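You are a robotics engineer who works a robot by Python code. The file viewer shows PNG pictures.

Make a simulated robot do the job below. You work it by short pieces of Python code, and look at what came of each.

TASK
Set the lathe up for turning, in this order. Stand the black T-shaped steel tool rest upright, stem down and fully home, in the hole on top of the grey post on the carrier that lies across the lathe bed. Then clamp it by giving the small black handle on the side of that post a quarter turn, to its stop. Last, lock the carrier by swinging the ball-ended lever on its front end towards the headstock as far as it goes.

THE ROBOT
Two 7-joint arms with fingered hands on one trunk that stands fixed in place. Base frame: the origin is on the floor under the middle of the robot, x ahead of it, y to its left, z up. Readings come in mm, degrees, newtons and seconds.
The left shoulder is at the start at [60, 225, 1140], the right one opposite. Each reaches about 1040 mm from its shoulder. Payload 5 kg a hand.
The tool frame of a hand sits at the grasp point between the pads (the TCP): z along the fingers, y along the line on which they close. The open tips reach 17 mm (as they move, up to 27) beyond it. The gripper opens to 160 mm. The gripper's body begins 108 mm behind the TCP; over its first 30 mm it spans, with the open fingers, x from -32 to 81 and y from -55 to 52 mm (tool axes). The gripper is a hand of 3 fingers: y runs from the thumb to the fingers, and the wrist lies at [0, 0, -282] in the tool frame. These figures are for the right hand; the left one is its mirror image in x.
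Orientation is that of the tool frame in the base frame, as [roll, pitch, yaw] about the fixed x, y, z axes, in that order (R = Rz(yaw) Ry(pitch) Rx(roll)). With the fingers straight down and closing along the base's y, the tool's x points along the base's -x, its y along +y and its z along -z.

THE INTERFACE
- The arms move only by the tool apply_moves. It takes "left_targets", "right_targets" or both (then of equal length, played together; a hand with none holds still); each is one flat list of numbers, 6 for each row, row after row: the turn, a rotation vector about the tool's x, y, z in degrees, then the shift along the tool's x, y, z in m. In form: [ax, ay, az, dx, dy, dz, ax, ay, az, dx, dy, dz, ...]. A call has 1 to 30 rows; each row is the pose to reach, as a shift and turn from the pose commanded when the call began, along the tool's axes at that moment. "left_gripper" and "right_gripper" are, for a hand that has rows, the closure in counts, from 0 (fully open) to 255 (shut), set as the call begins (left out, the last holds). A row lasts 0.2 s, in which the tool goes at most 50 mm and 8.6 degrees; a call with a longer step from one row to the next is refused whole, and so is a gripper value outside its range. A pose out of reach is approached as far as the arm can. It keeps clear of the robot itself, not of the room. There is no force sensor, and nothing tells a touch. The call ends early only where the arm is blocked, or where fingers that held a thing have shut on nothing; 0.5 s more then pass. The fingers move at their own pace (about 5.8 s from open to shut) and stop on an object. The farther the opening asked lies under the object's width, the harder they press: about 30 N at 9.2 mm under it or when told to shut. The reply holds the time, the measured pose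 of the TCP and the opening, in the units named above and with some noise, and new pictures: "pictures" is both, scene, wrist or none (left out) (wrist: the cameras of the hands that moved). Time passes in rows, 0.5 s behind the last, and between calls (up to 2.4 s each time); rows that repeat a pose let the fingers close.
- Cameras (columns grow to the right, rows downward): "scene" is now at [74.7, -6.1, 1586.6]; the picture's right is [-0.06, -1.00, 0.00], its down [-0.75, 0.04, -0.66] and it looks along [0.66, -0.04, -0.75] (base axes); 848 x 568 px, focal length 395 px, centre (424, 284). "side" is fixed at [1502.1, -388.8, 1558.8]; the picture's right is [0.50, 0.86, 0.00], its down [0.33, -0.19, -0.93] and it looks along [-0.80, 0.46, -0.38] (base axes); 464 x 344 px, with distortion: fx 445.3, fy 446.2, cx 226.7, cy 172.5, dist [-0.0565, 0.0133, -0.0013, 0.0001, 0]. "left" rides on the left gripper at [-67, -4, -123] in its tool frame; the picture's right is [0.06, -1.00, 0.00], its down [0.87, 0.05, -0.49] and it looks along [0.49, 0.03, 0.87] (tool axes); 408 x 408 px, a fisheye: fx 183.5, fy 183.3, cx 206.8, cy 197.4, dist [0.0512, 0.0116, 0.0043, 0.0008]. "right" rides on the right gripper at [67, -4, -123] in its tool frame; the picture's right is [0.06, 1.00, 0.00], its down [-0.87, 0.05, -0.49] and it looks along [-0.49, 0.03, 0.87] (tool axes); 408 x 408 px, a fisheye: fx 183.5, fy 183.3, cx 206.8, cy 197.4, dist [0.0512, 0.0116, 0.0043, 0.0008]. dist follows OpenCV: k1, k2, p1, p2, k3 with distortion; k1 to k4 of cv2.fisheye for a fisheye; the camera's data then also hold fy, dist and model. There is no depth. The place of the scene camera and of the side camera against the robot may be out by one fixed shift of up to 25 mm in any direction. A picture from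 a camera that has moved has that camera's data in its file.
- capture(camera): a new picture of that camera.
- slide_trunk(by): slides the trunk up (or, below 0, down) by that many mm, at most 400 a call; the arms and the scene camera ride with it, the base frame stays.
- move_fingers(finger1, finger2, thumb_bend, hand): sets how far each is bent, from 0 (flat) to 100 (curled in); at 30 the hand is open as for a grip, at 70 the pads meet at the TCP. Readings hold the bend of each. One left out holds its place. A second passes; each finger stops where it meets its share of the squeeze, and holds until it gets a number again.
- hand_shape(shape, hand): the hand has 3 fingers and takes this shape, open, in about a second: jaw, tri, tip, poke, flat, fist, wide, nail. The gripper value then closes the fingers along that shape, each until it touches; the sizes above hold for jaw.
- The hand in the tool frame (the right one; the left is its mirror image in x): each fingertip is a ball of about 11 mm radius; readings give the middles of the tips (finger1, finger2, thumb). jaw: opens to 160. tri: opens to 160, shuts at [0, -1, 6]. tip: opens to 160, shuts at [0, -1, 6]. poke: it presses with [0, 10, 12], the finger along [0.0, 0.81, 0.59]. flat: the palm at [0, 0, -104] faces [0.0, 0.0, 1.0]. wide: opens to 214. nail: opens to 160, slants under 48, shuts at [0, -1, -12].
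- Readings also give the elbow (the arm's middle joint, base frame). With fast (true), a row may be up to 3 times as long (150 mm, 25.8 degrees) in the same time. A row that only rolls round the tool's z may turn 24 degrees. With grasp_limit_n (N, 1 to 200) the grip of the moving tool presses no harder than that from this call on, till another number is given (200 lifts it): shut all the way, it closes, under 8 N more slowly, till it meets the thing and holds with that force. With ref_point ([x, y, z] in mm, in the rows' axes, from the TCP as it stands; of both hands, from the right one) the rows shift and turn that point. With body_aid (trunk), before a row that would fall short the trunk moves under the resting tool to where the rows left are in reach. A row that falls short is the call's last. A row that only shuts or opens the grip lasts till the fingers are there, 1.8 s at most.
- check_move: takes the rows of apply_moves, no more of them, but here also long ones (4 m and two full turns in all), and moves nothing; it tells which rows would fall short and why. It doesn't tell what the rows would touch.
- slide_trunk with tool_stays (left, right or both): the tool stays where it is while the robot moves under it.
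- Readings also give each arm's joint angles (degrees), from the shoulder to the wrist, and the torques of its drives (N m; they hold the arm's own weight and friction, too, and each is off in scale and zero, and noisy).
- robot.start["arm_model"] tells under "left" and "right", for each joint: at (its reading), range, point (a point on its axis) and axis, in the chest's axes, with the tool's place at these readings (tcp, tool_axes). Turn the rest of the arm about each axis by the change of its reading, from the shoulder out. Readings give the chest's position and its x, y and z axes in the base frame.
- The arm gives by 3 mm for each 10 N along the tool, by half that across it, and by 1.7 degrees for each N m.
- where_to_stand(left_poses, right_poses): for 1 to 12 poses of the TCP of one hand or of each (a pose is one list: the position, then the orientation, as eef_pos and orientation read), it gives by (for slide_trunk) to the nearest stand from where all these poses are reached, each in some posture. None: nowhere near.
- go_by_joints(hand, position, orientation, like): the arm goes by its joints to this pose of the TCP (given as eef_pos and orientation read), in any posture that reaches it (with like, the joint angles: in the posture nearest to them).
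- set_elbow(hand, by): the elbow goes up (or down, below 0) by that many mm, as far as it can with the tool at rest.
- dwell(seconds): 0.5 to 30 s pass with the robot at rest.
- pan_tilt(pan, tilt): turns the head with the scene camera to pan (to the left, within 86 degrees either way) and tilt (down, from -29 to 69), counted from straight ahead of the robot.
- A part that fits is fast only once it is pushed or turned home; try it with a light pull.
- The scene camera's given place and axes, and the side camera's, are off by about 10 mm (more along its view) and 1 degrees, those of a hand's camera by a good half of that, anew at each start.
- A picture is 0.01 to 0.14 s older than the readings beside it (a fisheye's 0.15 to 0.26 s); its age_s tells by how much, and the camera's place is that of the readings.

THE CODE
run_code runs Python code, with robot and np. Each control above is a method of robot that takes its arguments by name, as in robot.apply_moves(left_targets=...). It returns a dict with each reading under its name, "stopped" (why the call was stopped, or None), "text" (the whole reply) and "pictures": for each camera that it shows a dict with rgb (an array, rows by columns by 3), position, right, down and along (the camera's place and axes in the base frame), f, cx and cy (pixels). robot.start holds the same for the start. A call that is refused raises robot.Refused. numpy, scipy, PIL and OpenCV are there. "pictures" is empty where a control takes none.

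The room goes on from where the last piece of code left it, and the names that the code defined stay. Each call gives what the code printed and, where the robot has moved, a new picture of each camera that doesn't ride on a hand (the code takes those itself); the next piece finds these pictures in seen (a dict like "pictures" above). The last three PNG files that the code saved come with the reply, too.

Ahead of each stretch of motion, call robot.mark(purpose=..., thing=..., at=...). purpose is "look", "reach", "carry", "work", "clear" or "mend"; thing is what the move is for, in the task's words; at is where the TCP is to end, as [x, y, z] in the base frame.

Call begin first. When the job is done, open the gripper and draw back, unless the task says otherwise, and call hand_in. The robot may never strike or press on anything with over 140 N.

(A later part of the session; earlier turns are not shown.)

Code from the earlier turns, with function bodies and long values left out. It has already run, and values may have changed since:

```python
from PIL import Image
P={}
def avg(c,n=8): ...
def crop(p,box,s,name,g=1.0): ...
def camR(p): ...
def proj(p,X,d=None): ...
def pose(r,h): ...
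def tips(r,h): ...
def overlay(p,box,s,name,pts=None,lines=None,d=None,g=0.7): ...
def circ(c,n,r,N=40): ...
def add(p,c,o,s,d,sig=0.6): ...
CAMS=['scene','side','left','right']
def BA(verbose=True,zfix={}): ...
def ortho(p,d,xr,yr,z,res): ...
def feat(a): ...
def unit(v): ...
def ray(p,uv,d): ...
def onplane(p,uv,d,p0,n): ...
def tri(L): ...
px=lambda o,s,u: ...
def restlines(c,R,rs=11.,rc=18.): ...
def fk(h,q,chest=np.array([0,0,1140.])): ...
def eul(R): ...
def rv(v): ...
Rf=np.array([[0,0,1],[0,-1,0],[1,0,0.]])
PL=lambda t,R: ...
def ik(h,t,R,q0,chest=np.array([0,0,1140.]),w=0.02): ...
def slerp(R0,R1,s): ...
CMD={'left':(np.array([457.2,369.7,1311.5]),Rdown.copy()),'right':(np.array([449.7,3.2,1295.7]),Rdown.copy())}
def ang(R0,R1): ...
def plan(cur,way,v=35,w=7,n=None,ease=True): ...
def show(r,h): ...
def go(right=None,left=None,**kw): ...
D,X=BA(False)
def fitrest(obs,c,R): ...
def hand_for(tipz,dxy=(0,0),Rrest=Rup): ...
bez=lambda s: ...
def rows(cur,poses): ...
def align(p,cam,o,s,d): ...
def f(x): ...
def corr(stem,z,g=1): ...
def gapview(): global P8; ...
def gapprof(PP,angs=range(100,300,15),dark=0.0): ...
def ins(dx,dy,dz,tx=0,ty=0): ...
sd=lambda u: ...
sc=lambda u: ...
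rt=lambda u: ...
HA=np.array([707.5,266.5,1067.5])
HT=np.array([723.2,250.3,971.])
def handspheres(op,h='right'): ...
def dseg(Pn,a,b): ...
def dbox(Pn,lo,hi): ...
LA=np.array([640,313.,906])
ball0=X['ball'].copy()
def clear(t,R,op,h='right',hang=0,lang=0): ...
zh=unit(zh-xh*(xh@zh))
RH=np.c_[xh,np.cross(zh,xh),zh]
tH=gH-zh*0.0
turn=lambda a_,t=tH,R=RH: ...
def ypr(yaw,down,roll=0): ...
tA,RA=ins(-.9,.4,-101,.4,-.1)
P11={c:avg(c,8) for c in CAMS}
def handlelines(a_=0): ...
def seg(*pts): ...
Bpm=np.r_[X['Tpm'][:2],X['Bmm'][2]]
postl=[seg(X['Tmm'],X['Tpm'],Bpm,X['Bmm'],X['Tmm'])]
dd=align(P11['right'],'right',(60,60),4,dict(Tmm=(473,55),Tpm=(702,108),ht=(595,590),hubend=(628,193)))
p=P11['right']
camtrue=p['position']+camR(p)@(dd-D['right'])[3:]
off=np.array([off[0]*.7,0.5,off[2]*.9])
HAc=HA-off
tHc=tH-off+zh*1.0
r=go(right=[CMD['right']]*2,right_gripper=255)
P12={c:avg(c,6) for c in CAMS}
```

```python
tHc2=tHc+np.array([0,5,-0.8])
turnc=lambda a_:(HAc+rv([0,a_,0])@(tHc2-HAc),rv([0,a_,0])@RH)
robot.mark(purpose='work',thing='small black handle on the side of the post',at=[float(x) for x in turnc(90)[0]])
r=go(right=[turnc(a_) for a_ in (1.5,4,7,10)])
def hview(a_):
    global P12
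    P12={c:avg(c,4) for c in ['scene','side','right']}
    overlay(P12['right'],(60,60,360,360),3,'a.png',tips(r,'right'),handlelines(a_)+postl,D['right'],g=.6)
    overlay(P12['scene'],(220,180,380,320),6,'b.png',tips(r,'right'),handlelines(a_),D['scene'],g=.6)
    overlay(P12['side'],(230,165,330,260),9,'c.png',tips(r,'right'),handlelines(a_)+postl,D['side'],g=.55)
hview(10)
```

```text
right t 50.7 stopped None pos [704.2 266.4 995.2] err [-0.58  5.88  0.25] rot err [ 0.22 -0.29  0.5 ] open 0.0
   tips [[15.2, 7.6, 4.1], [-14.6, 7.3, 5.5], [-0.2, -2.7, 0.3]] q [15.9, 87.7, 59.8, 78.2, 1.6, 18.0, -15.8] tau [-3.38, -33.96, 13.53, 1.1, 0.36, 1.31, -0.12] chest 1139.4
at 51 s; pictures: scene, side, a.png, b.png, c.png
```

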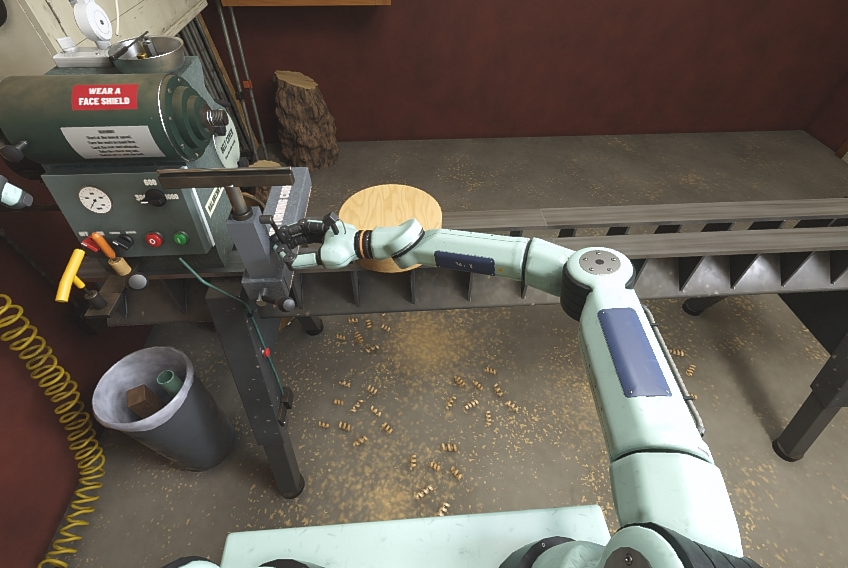

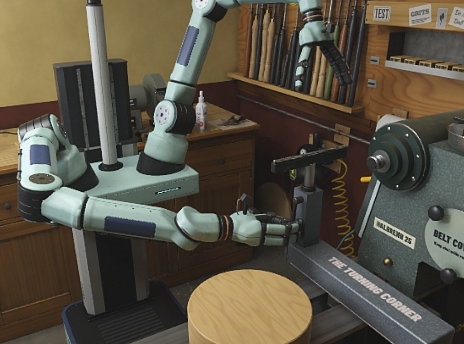

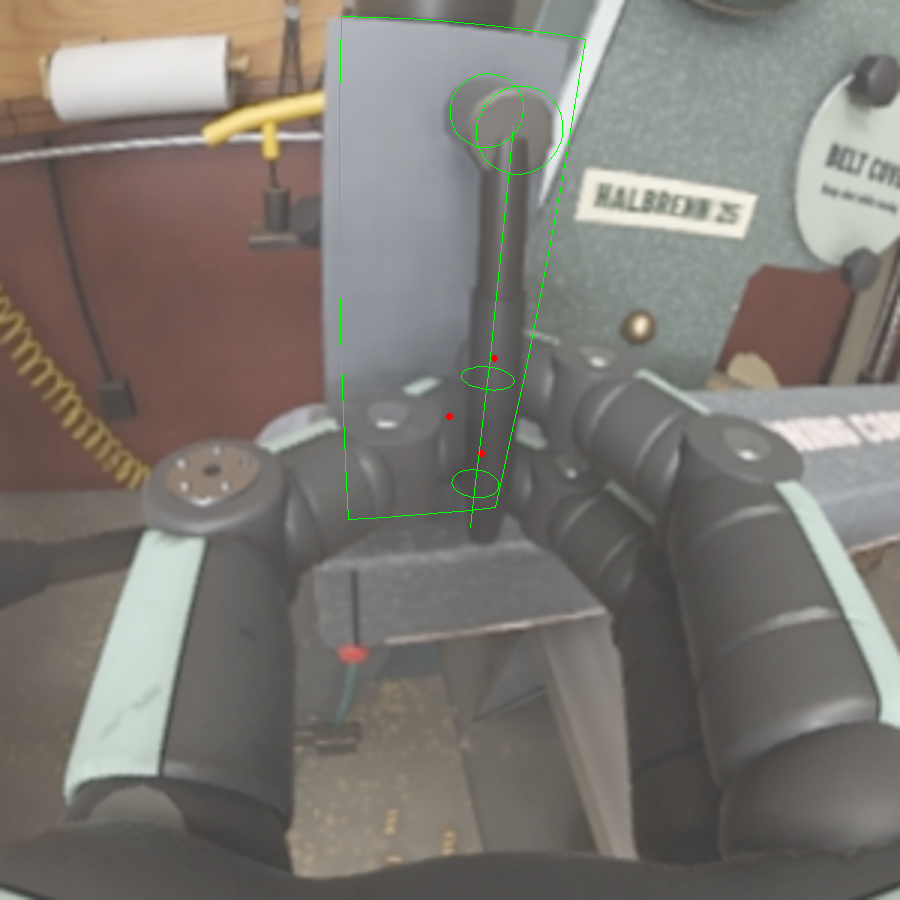

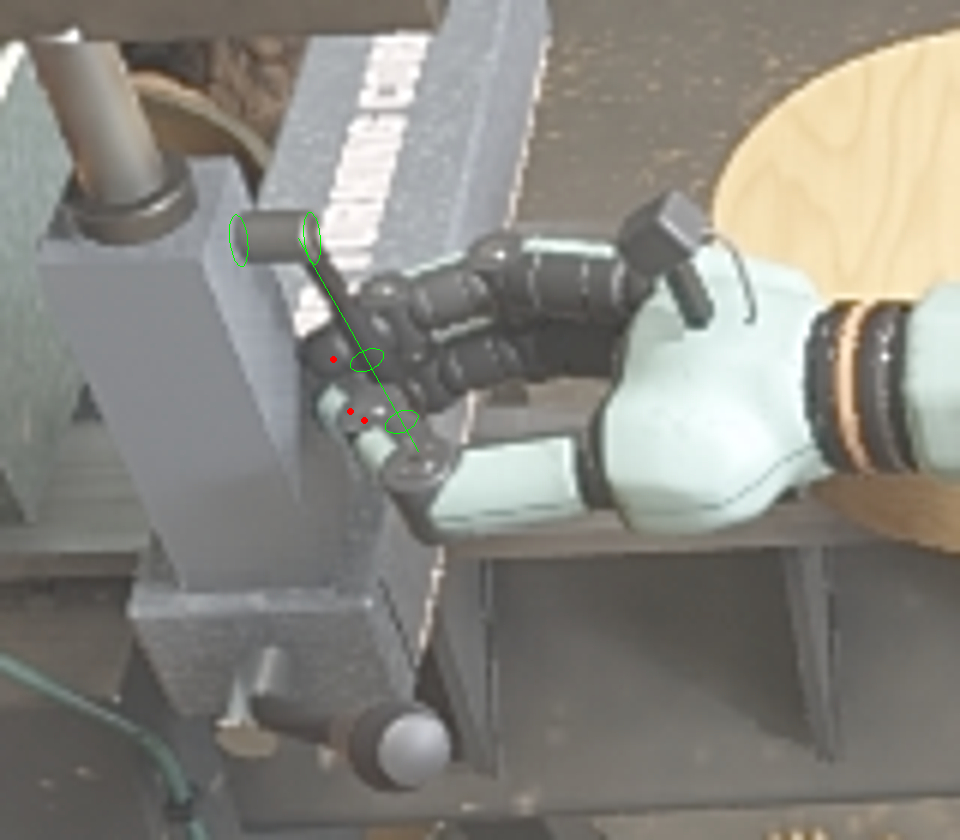

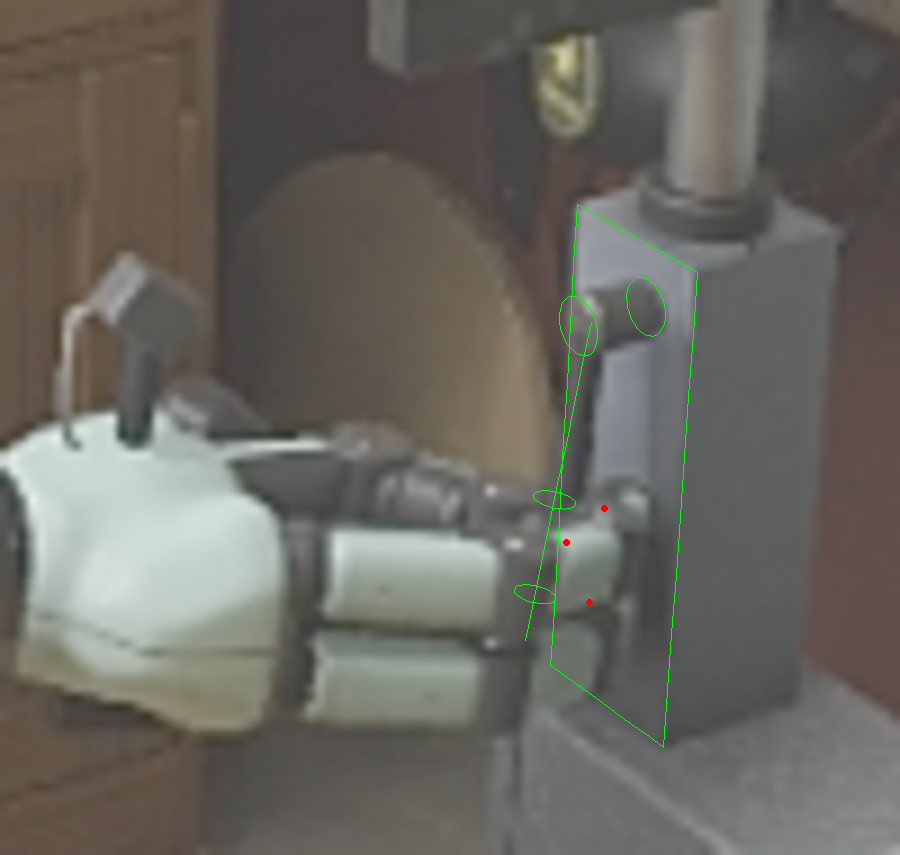

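```python
r=go(right=[turnc(a_) for a_ in (13,18,24,30)])
def lag(r,a_):
    e=pose(r,'right')[0]-CMD['right'][0]; tg_=unit(turnc(a_+1)[0]-turnc(a_)[0]); return -e@tg_
print('lag',lag(r,30))
a_=30
if lag(r,30)<5 and not r['stopped']:
    r=go(right=[turnc(a_) for a_ in (34,41,48,55,62,69,75,79)]); a_=79; print('lag',lag(r,a_))
hview(a_)
```

```text
right t 52.0 stopped None pos [682.  266.4 998.4] err [ 1.11  5.88 -1.06] rot err [ 0.17 -0.48  0.22] open 0.0
   tips [[15.2, 7.6, 4.1], [-15.0, 8.2, 5.9], [-0.2, -3.1, 1.9]] q [13.1, 81.2, 53.2, 80.3, 10.7, 21.2, -0.7] tau [-3.8, -33.45, 12.34, 0.58, 0.02, 1.85, -0.12] chest 1139.9
lag 1.4177413022721734
right t 54.1 stopped None pos [ 638.8  267.1 1037.8] err [-1.17  6.58 -2.86] rot err [ 0.25 -0.4   0.35] open 0.0
   tips [[14.4, 7.1, 3.6], [-15.0, 8.2, 5.9], [0.1, -2.1, 1.0]] q [3.3, 70.4, 37.7, 76.9, 23.6, 43.9, 35.4] tau [-3.22, -38.44, 13.45, -3.82, 1.47, 1.95, -0.04] chest 1139.8
lag 2.292008932613364
at 54 s; pictures: scene, side, a.png, b.png, c.png
```

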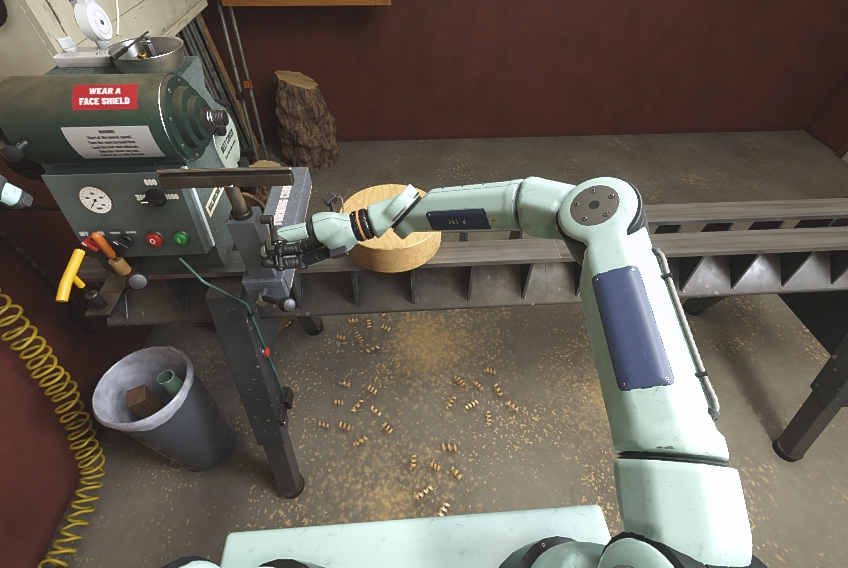

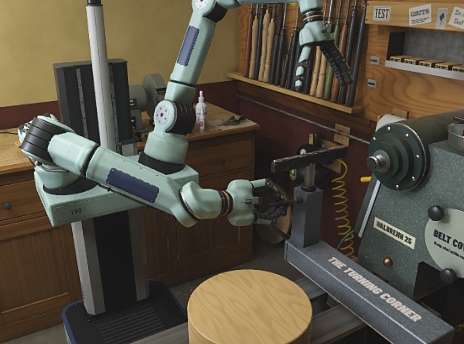

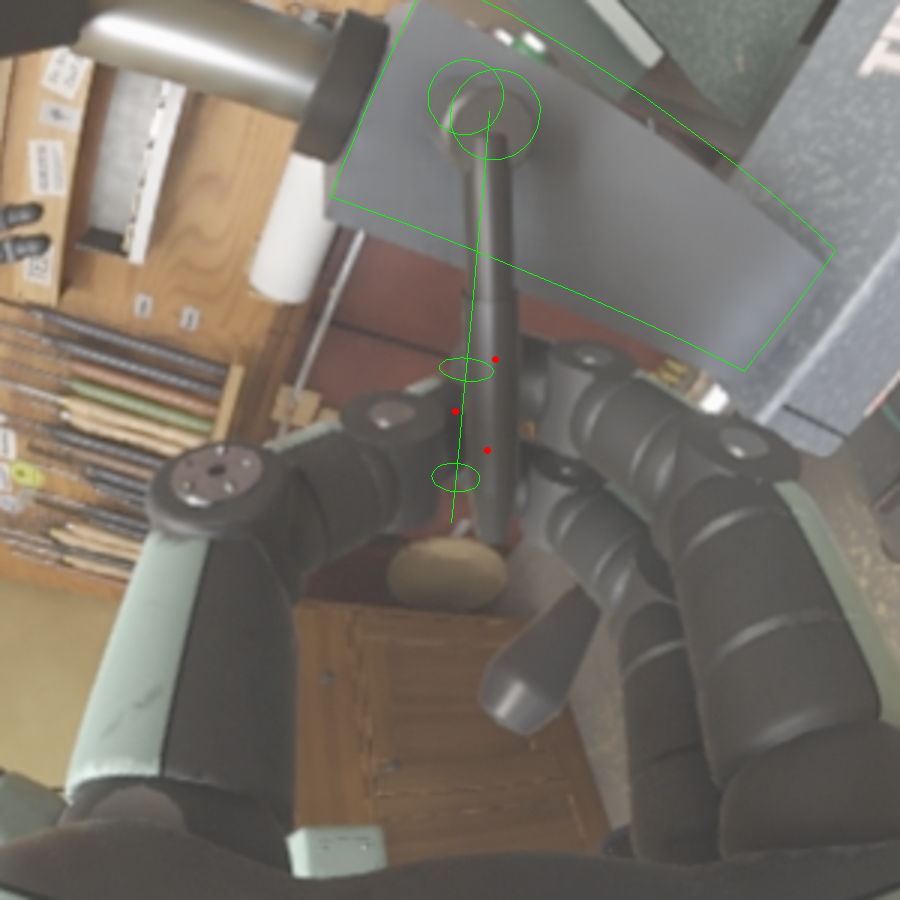

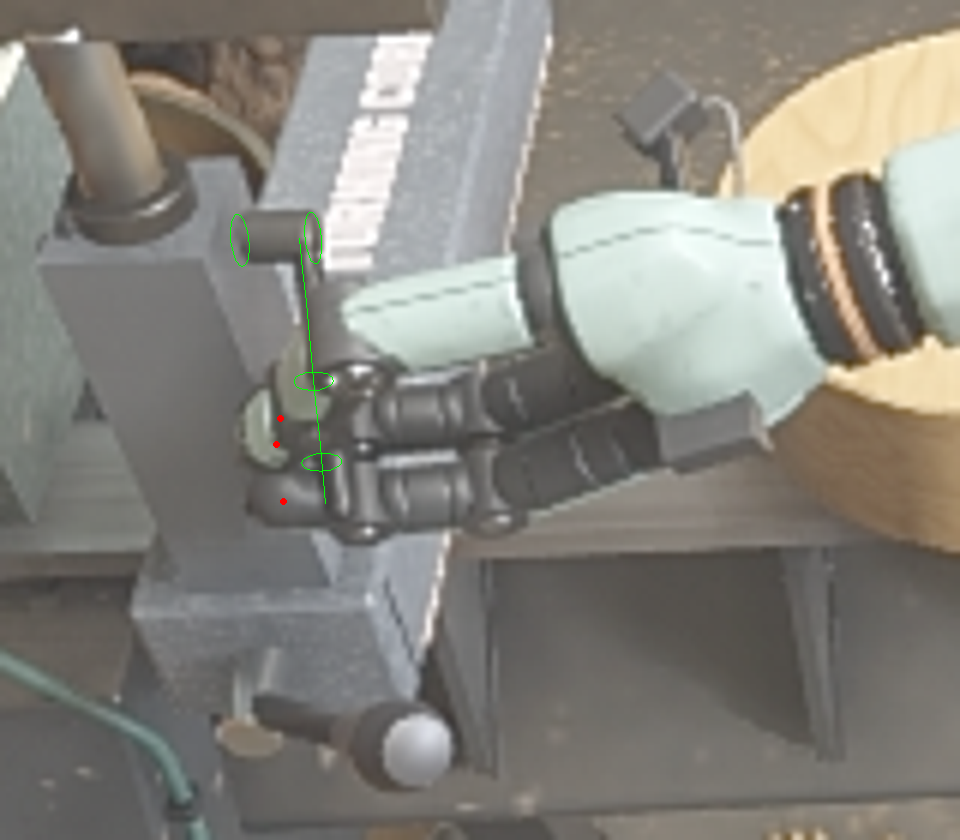

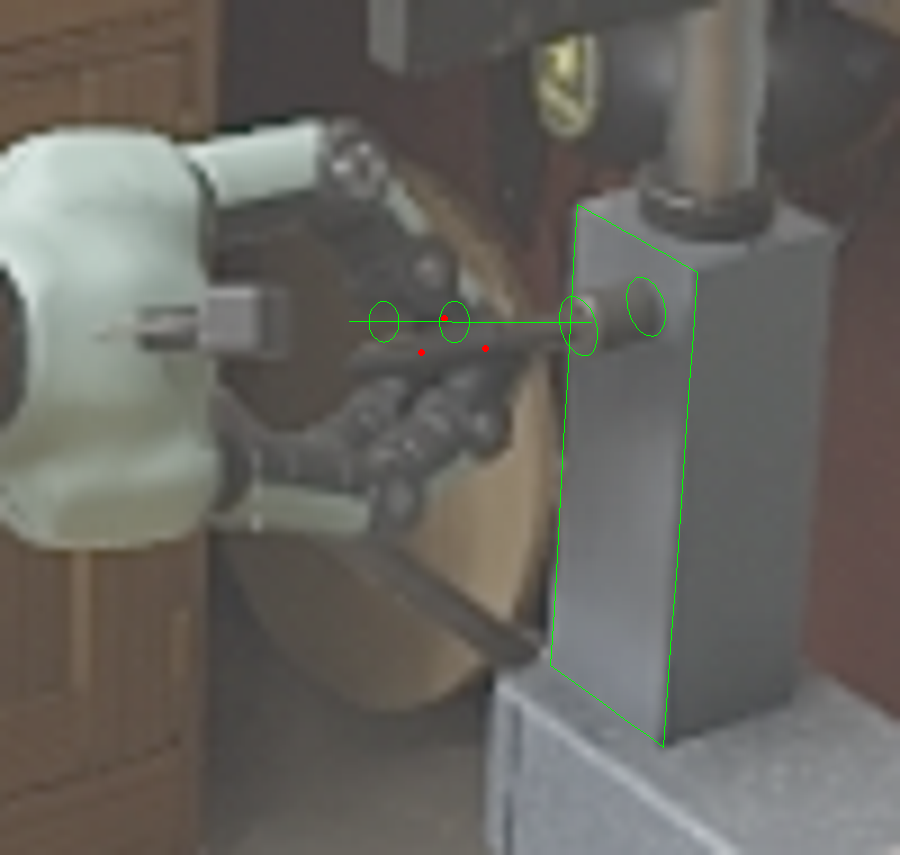

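```python
r=go(right=[turnc(a_) for a_ in (83,88,93,97,100)]); print('lag',lag(r,100))
def hview2(r):
    global P12
    P12={c:avg(c,8) for c in ['side','right']}
    fan=[np.linspace(HA+rv([0,a_,0])@(HT-HA)*1.0,HA+rv([0,a_,0])@(HT-HA)*1.12,3) for a_ in (80,85,90,95,100)]
    overlay(P12['side'],(255,180,310,215),22,'a.png',None,fan,D['side'],g=.45)
    crop(P12['right'],(130,60,330,280),5,'b.png',g=.6)
    return P12
H100=hview2(r)
```

```text
right t 55.6 stopped None pos [ 633.8  267.6 1061.6] err [-1.83  7.08 -4.2 ] rot err [ 0.11 -0.54  0.19] open 0.0
   tips [[14.4, 7.1, 3.6], [-15.0, 8.2, 5.9], [0.1, -2.1, 1.0]] q [-0.4, 69.3, 32.2, 72.2, 25.5, 55.7, 51.5] tau [-2.76, -43.79, 14.14, -6.85, 3.04, 2.58, -0.06] chest 1139.8
lag 4.239319924059241
at 56 s; pictures: scene, side, a.png, b.png
```

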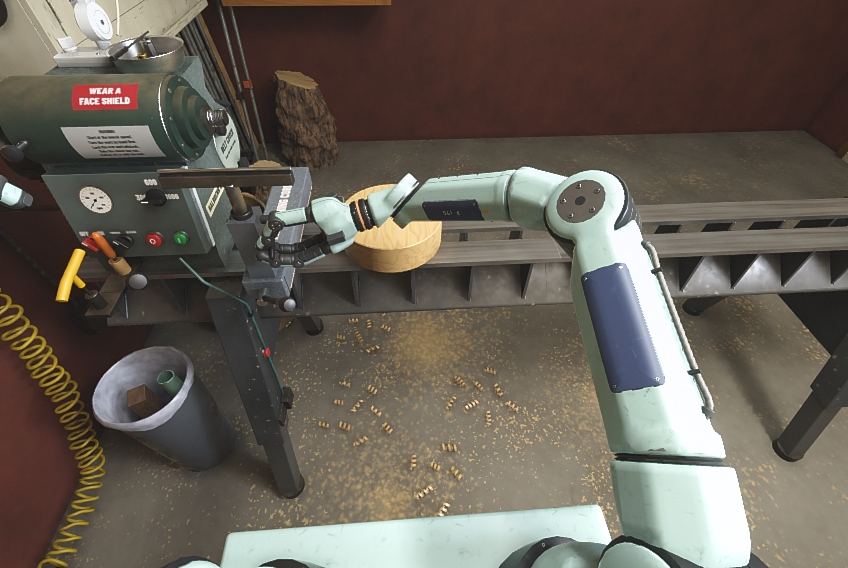

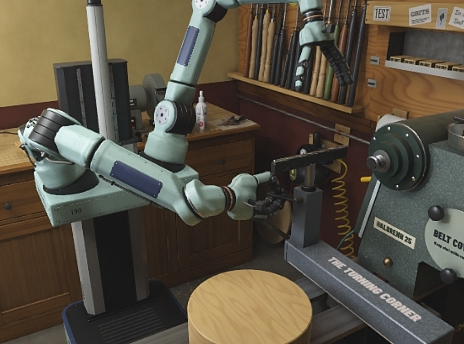

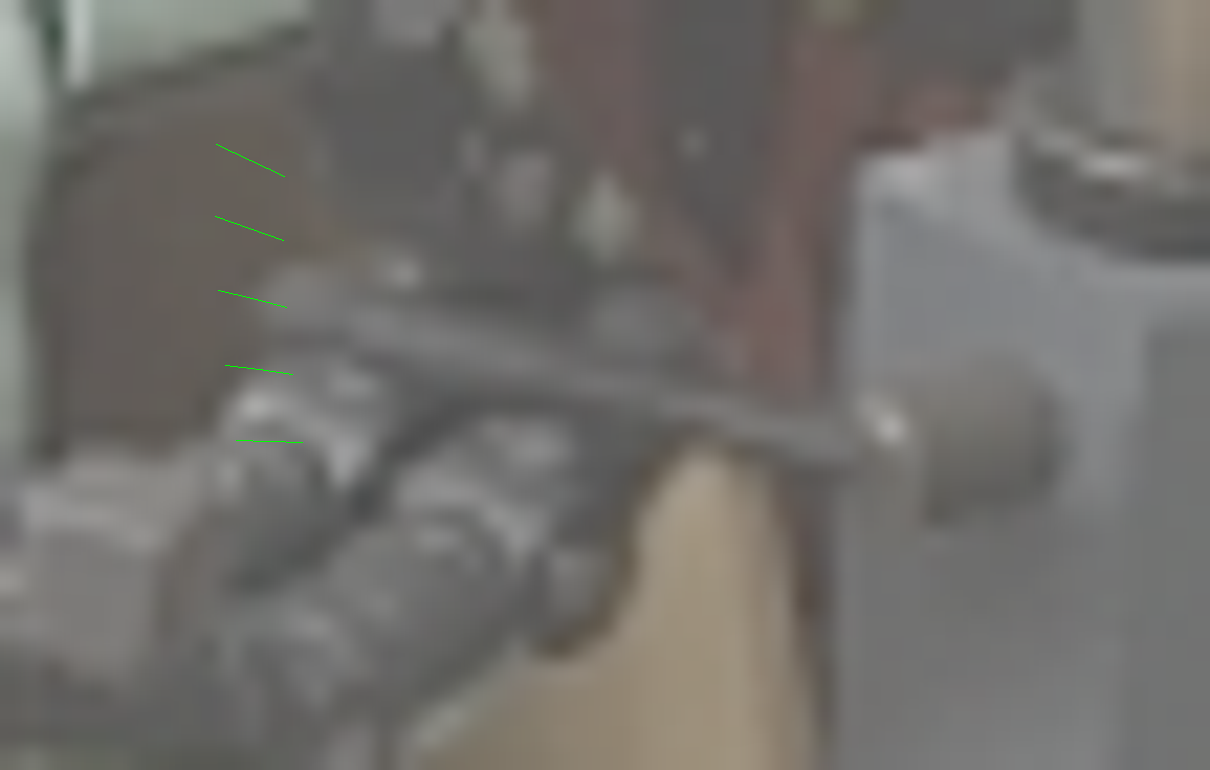

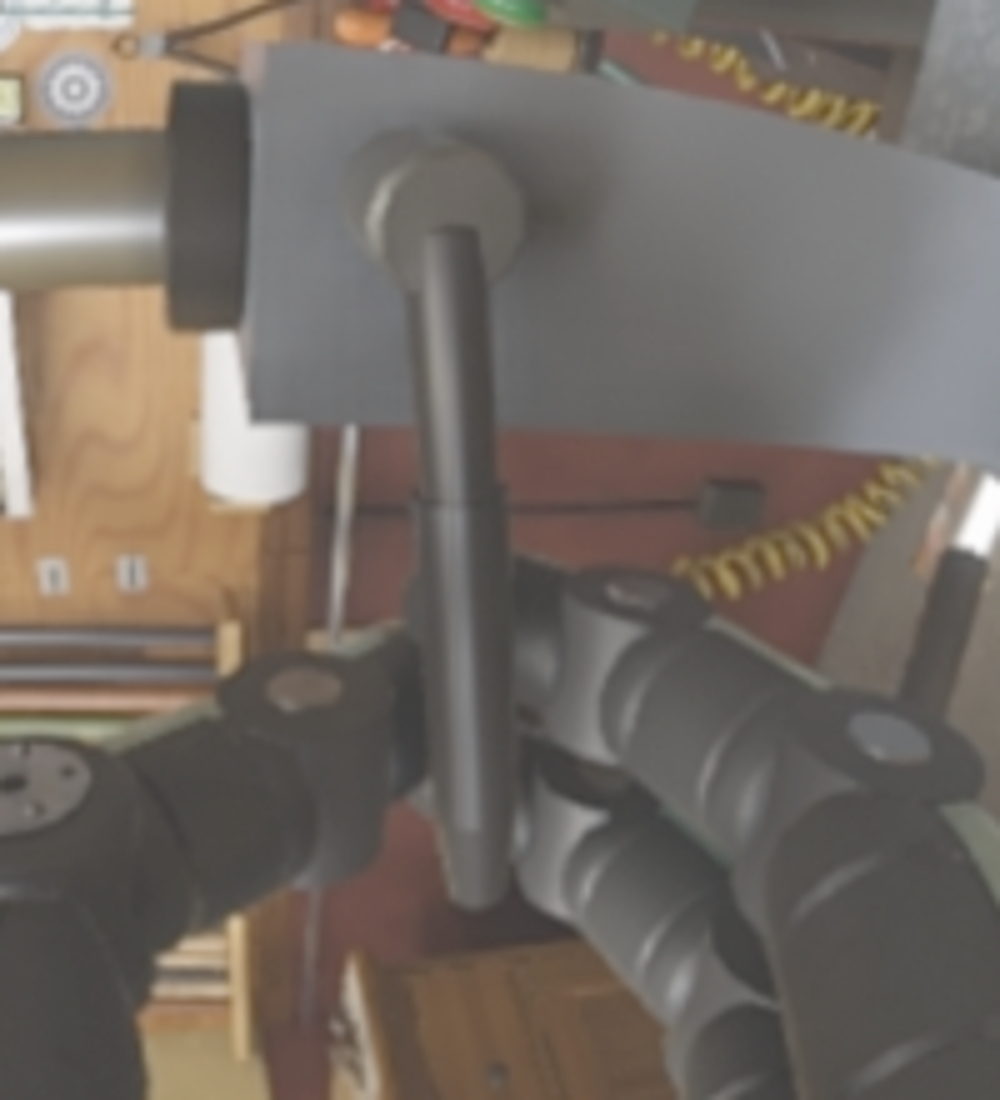

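```python
r=go(right=[turnc(a_) for a_ in (103,106)]); print('lag',lag(r,106))
H106=hview2(r)
```

```text
right t 56.4 stopped None pos [ 635.   267.6 1063.9] err [-1.1   7.08 -9.21] rot err [ 0.12 -0.56  0.22] open 0.0
   tips [[14.4, 7.1, 3.6], [-14.7, 11.6, 6.9], [0.4, -0.4, 1.3]] q [-1.3, 69.9, 30.9, 70.2, 25.7, 59.2, 55.8] tau [-3.8, -48.02, 17.94, -7.74, 5.0, 4.22, 0.04] chest 1139.8
lag 9.280079092832027
at 57 s; pictures: scene, side, a.png, b.png
```

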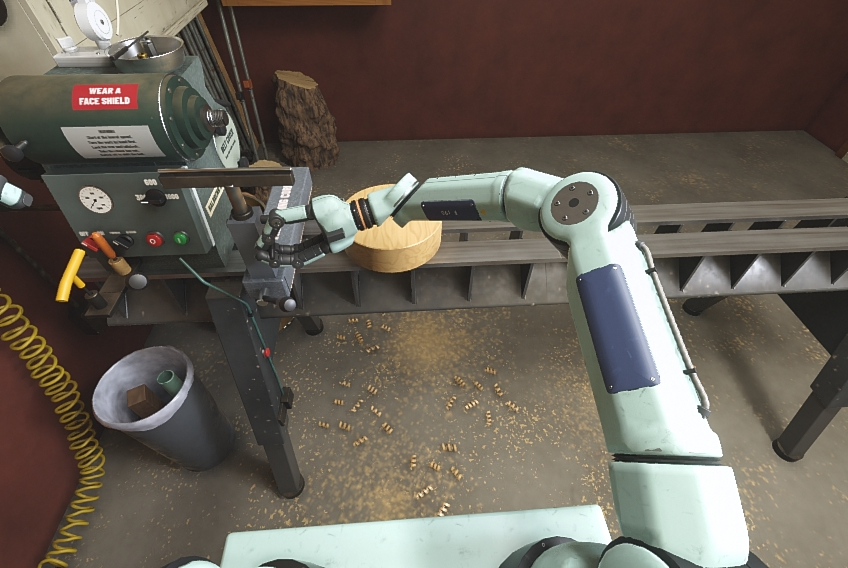

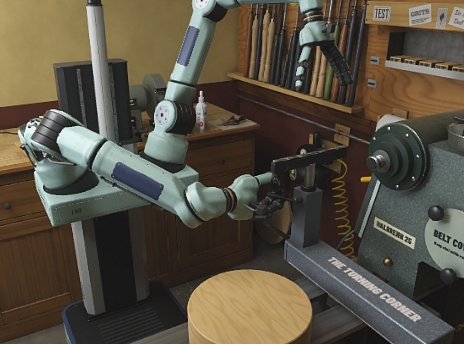

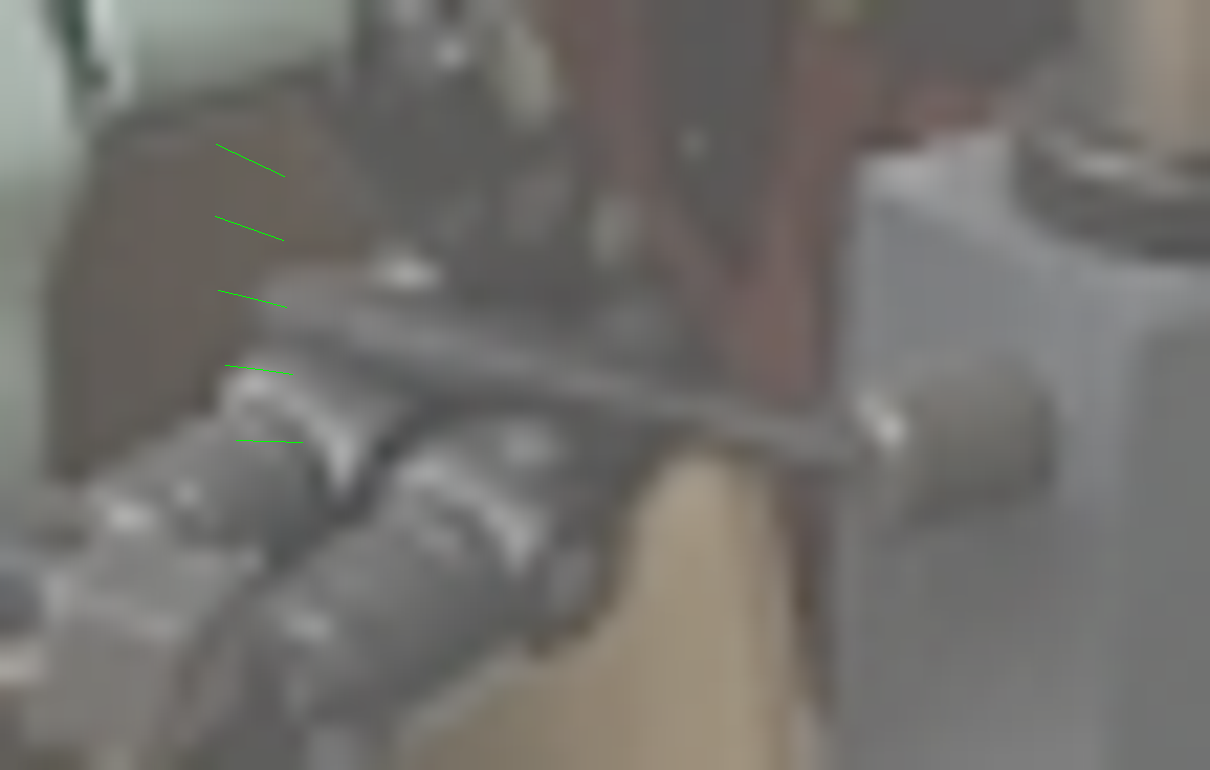

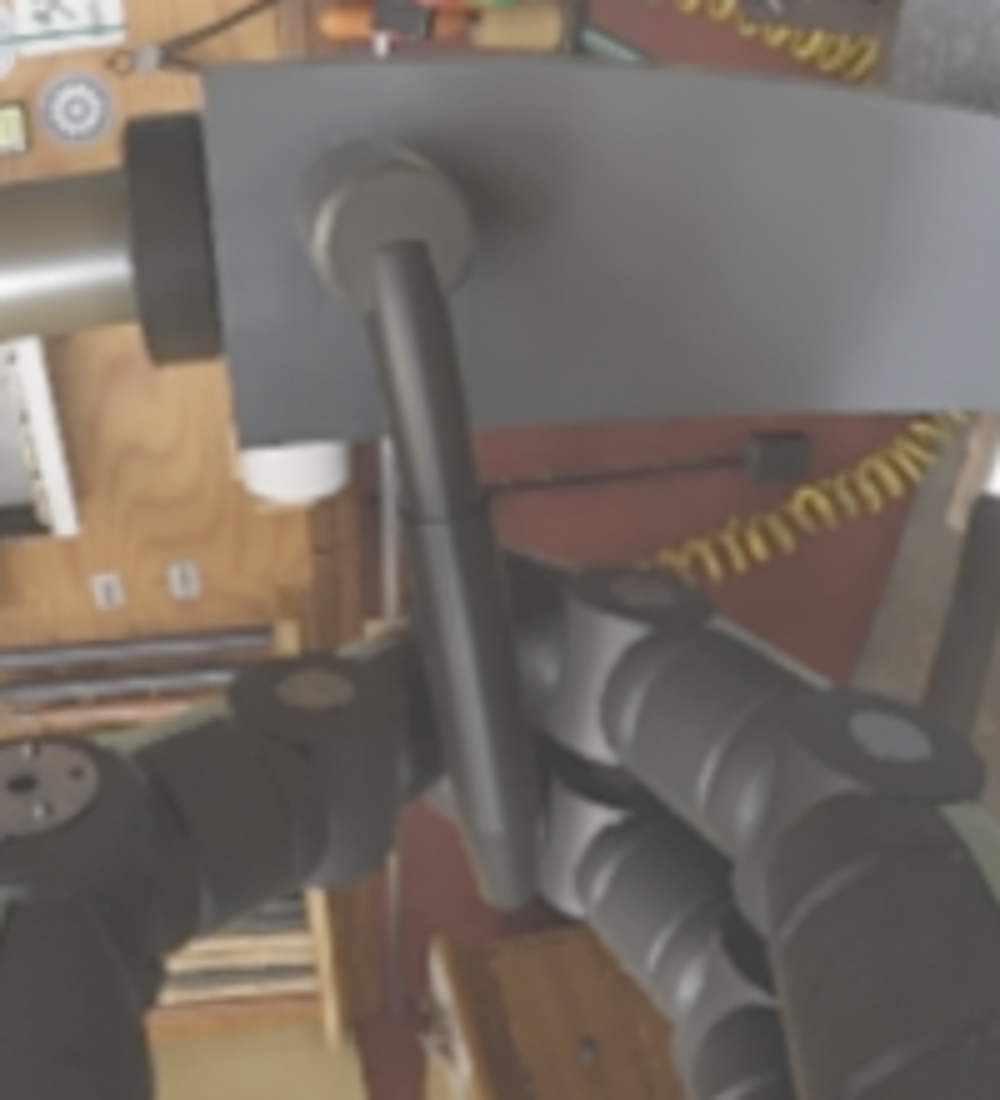

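```python
d106=align(H106['right'],'right',(130,60),5,dict(Tmm=(240,446),Tpm=(205,66)))
PL_=avg('left',8); dl=D['left']
def leverlines(a_=0):
    Q=rv([-a_,0,0]); b=LA+Q@(ball0-LA); u=unit(b-LA)
    return [np.linspace(LA,b+u*12,12),circ(b,u,16),circ(b-u*40,u,8),circ(LA+[-12,0,0],[1,0,0],10),circ(LA+[22,0,0],[1,0,0],10)]
LA=np.array([640,314.,905]); ball0=np.array([562.5,233,976.5])
overlay(H106['right'],(190,90,408,340),5,'a.png',None,leverlines()+postl,d106,g=.55)
overlay(P['scene'],(240,275,305,320),18,'b.png',None,leverlines(),D['scene'],g=.55)
overlay(P['side'],(235,195,300,250),14,'c1.png',None,leverlines(),D['side'],g=.5)
overlay(P['left'],(205,40,275,100),12,'c2.png',None,leverlines(),D['left'],g=.6)
im=Image.new('RGB',(1750,770)); im.paste(Image.open('c1.png'),(0,0)); im.paste(Image.open('c2.png'),(910,0))
import os; os.remove('c1.png'); os.remove('c2.png'); im.save('c.png')
```

```text
right [ 0.01  0.01 -0.01  0.04 -2.7  -3.61] [ 0.08  0.01 -0.07 -0.04]
at 57 s; pictures: a.png, b.png, c.png
```

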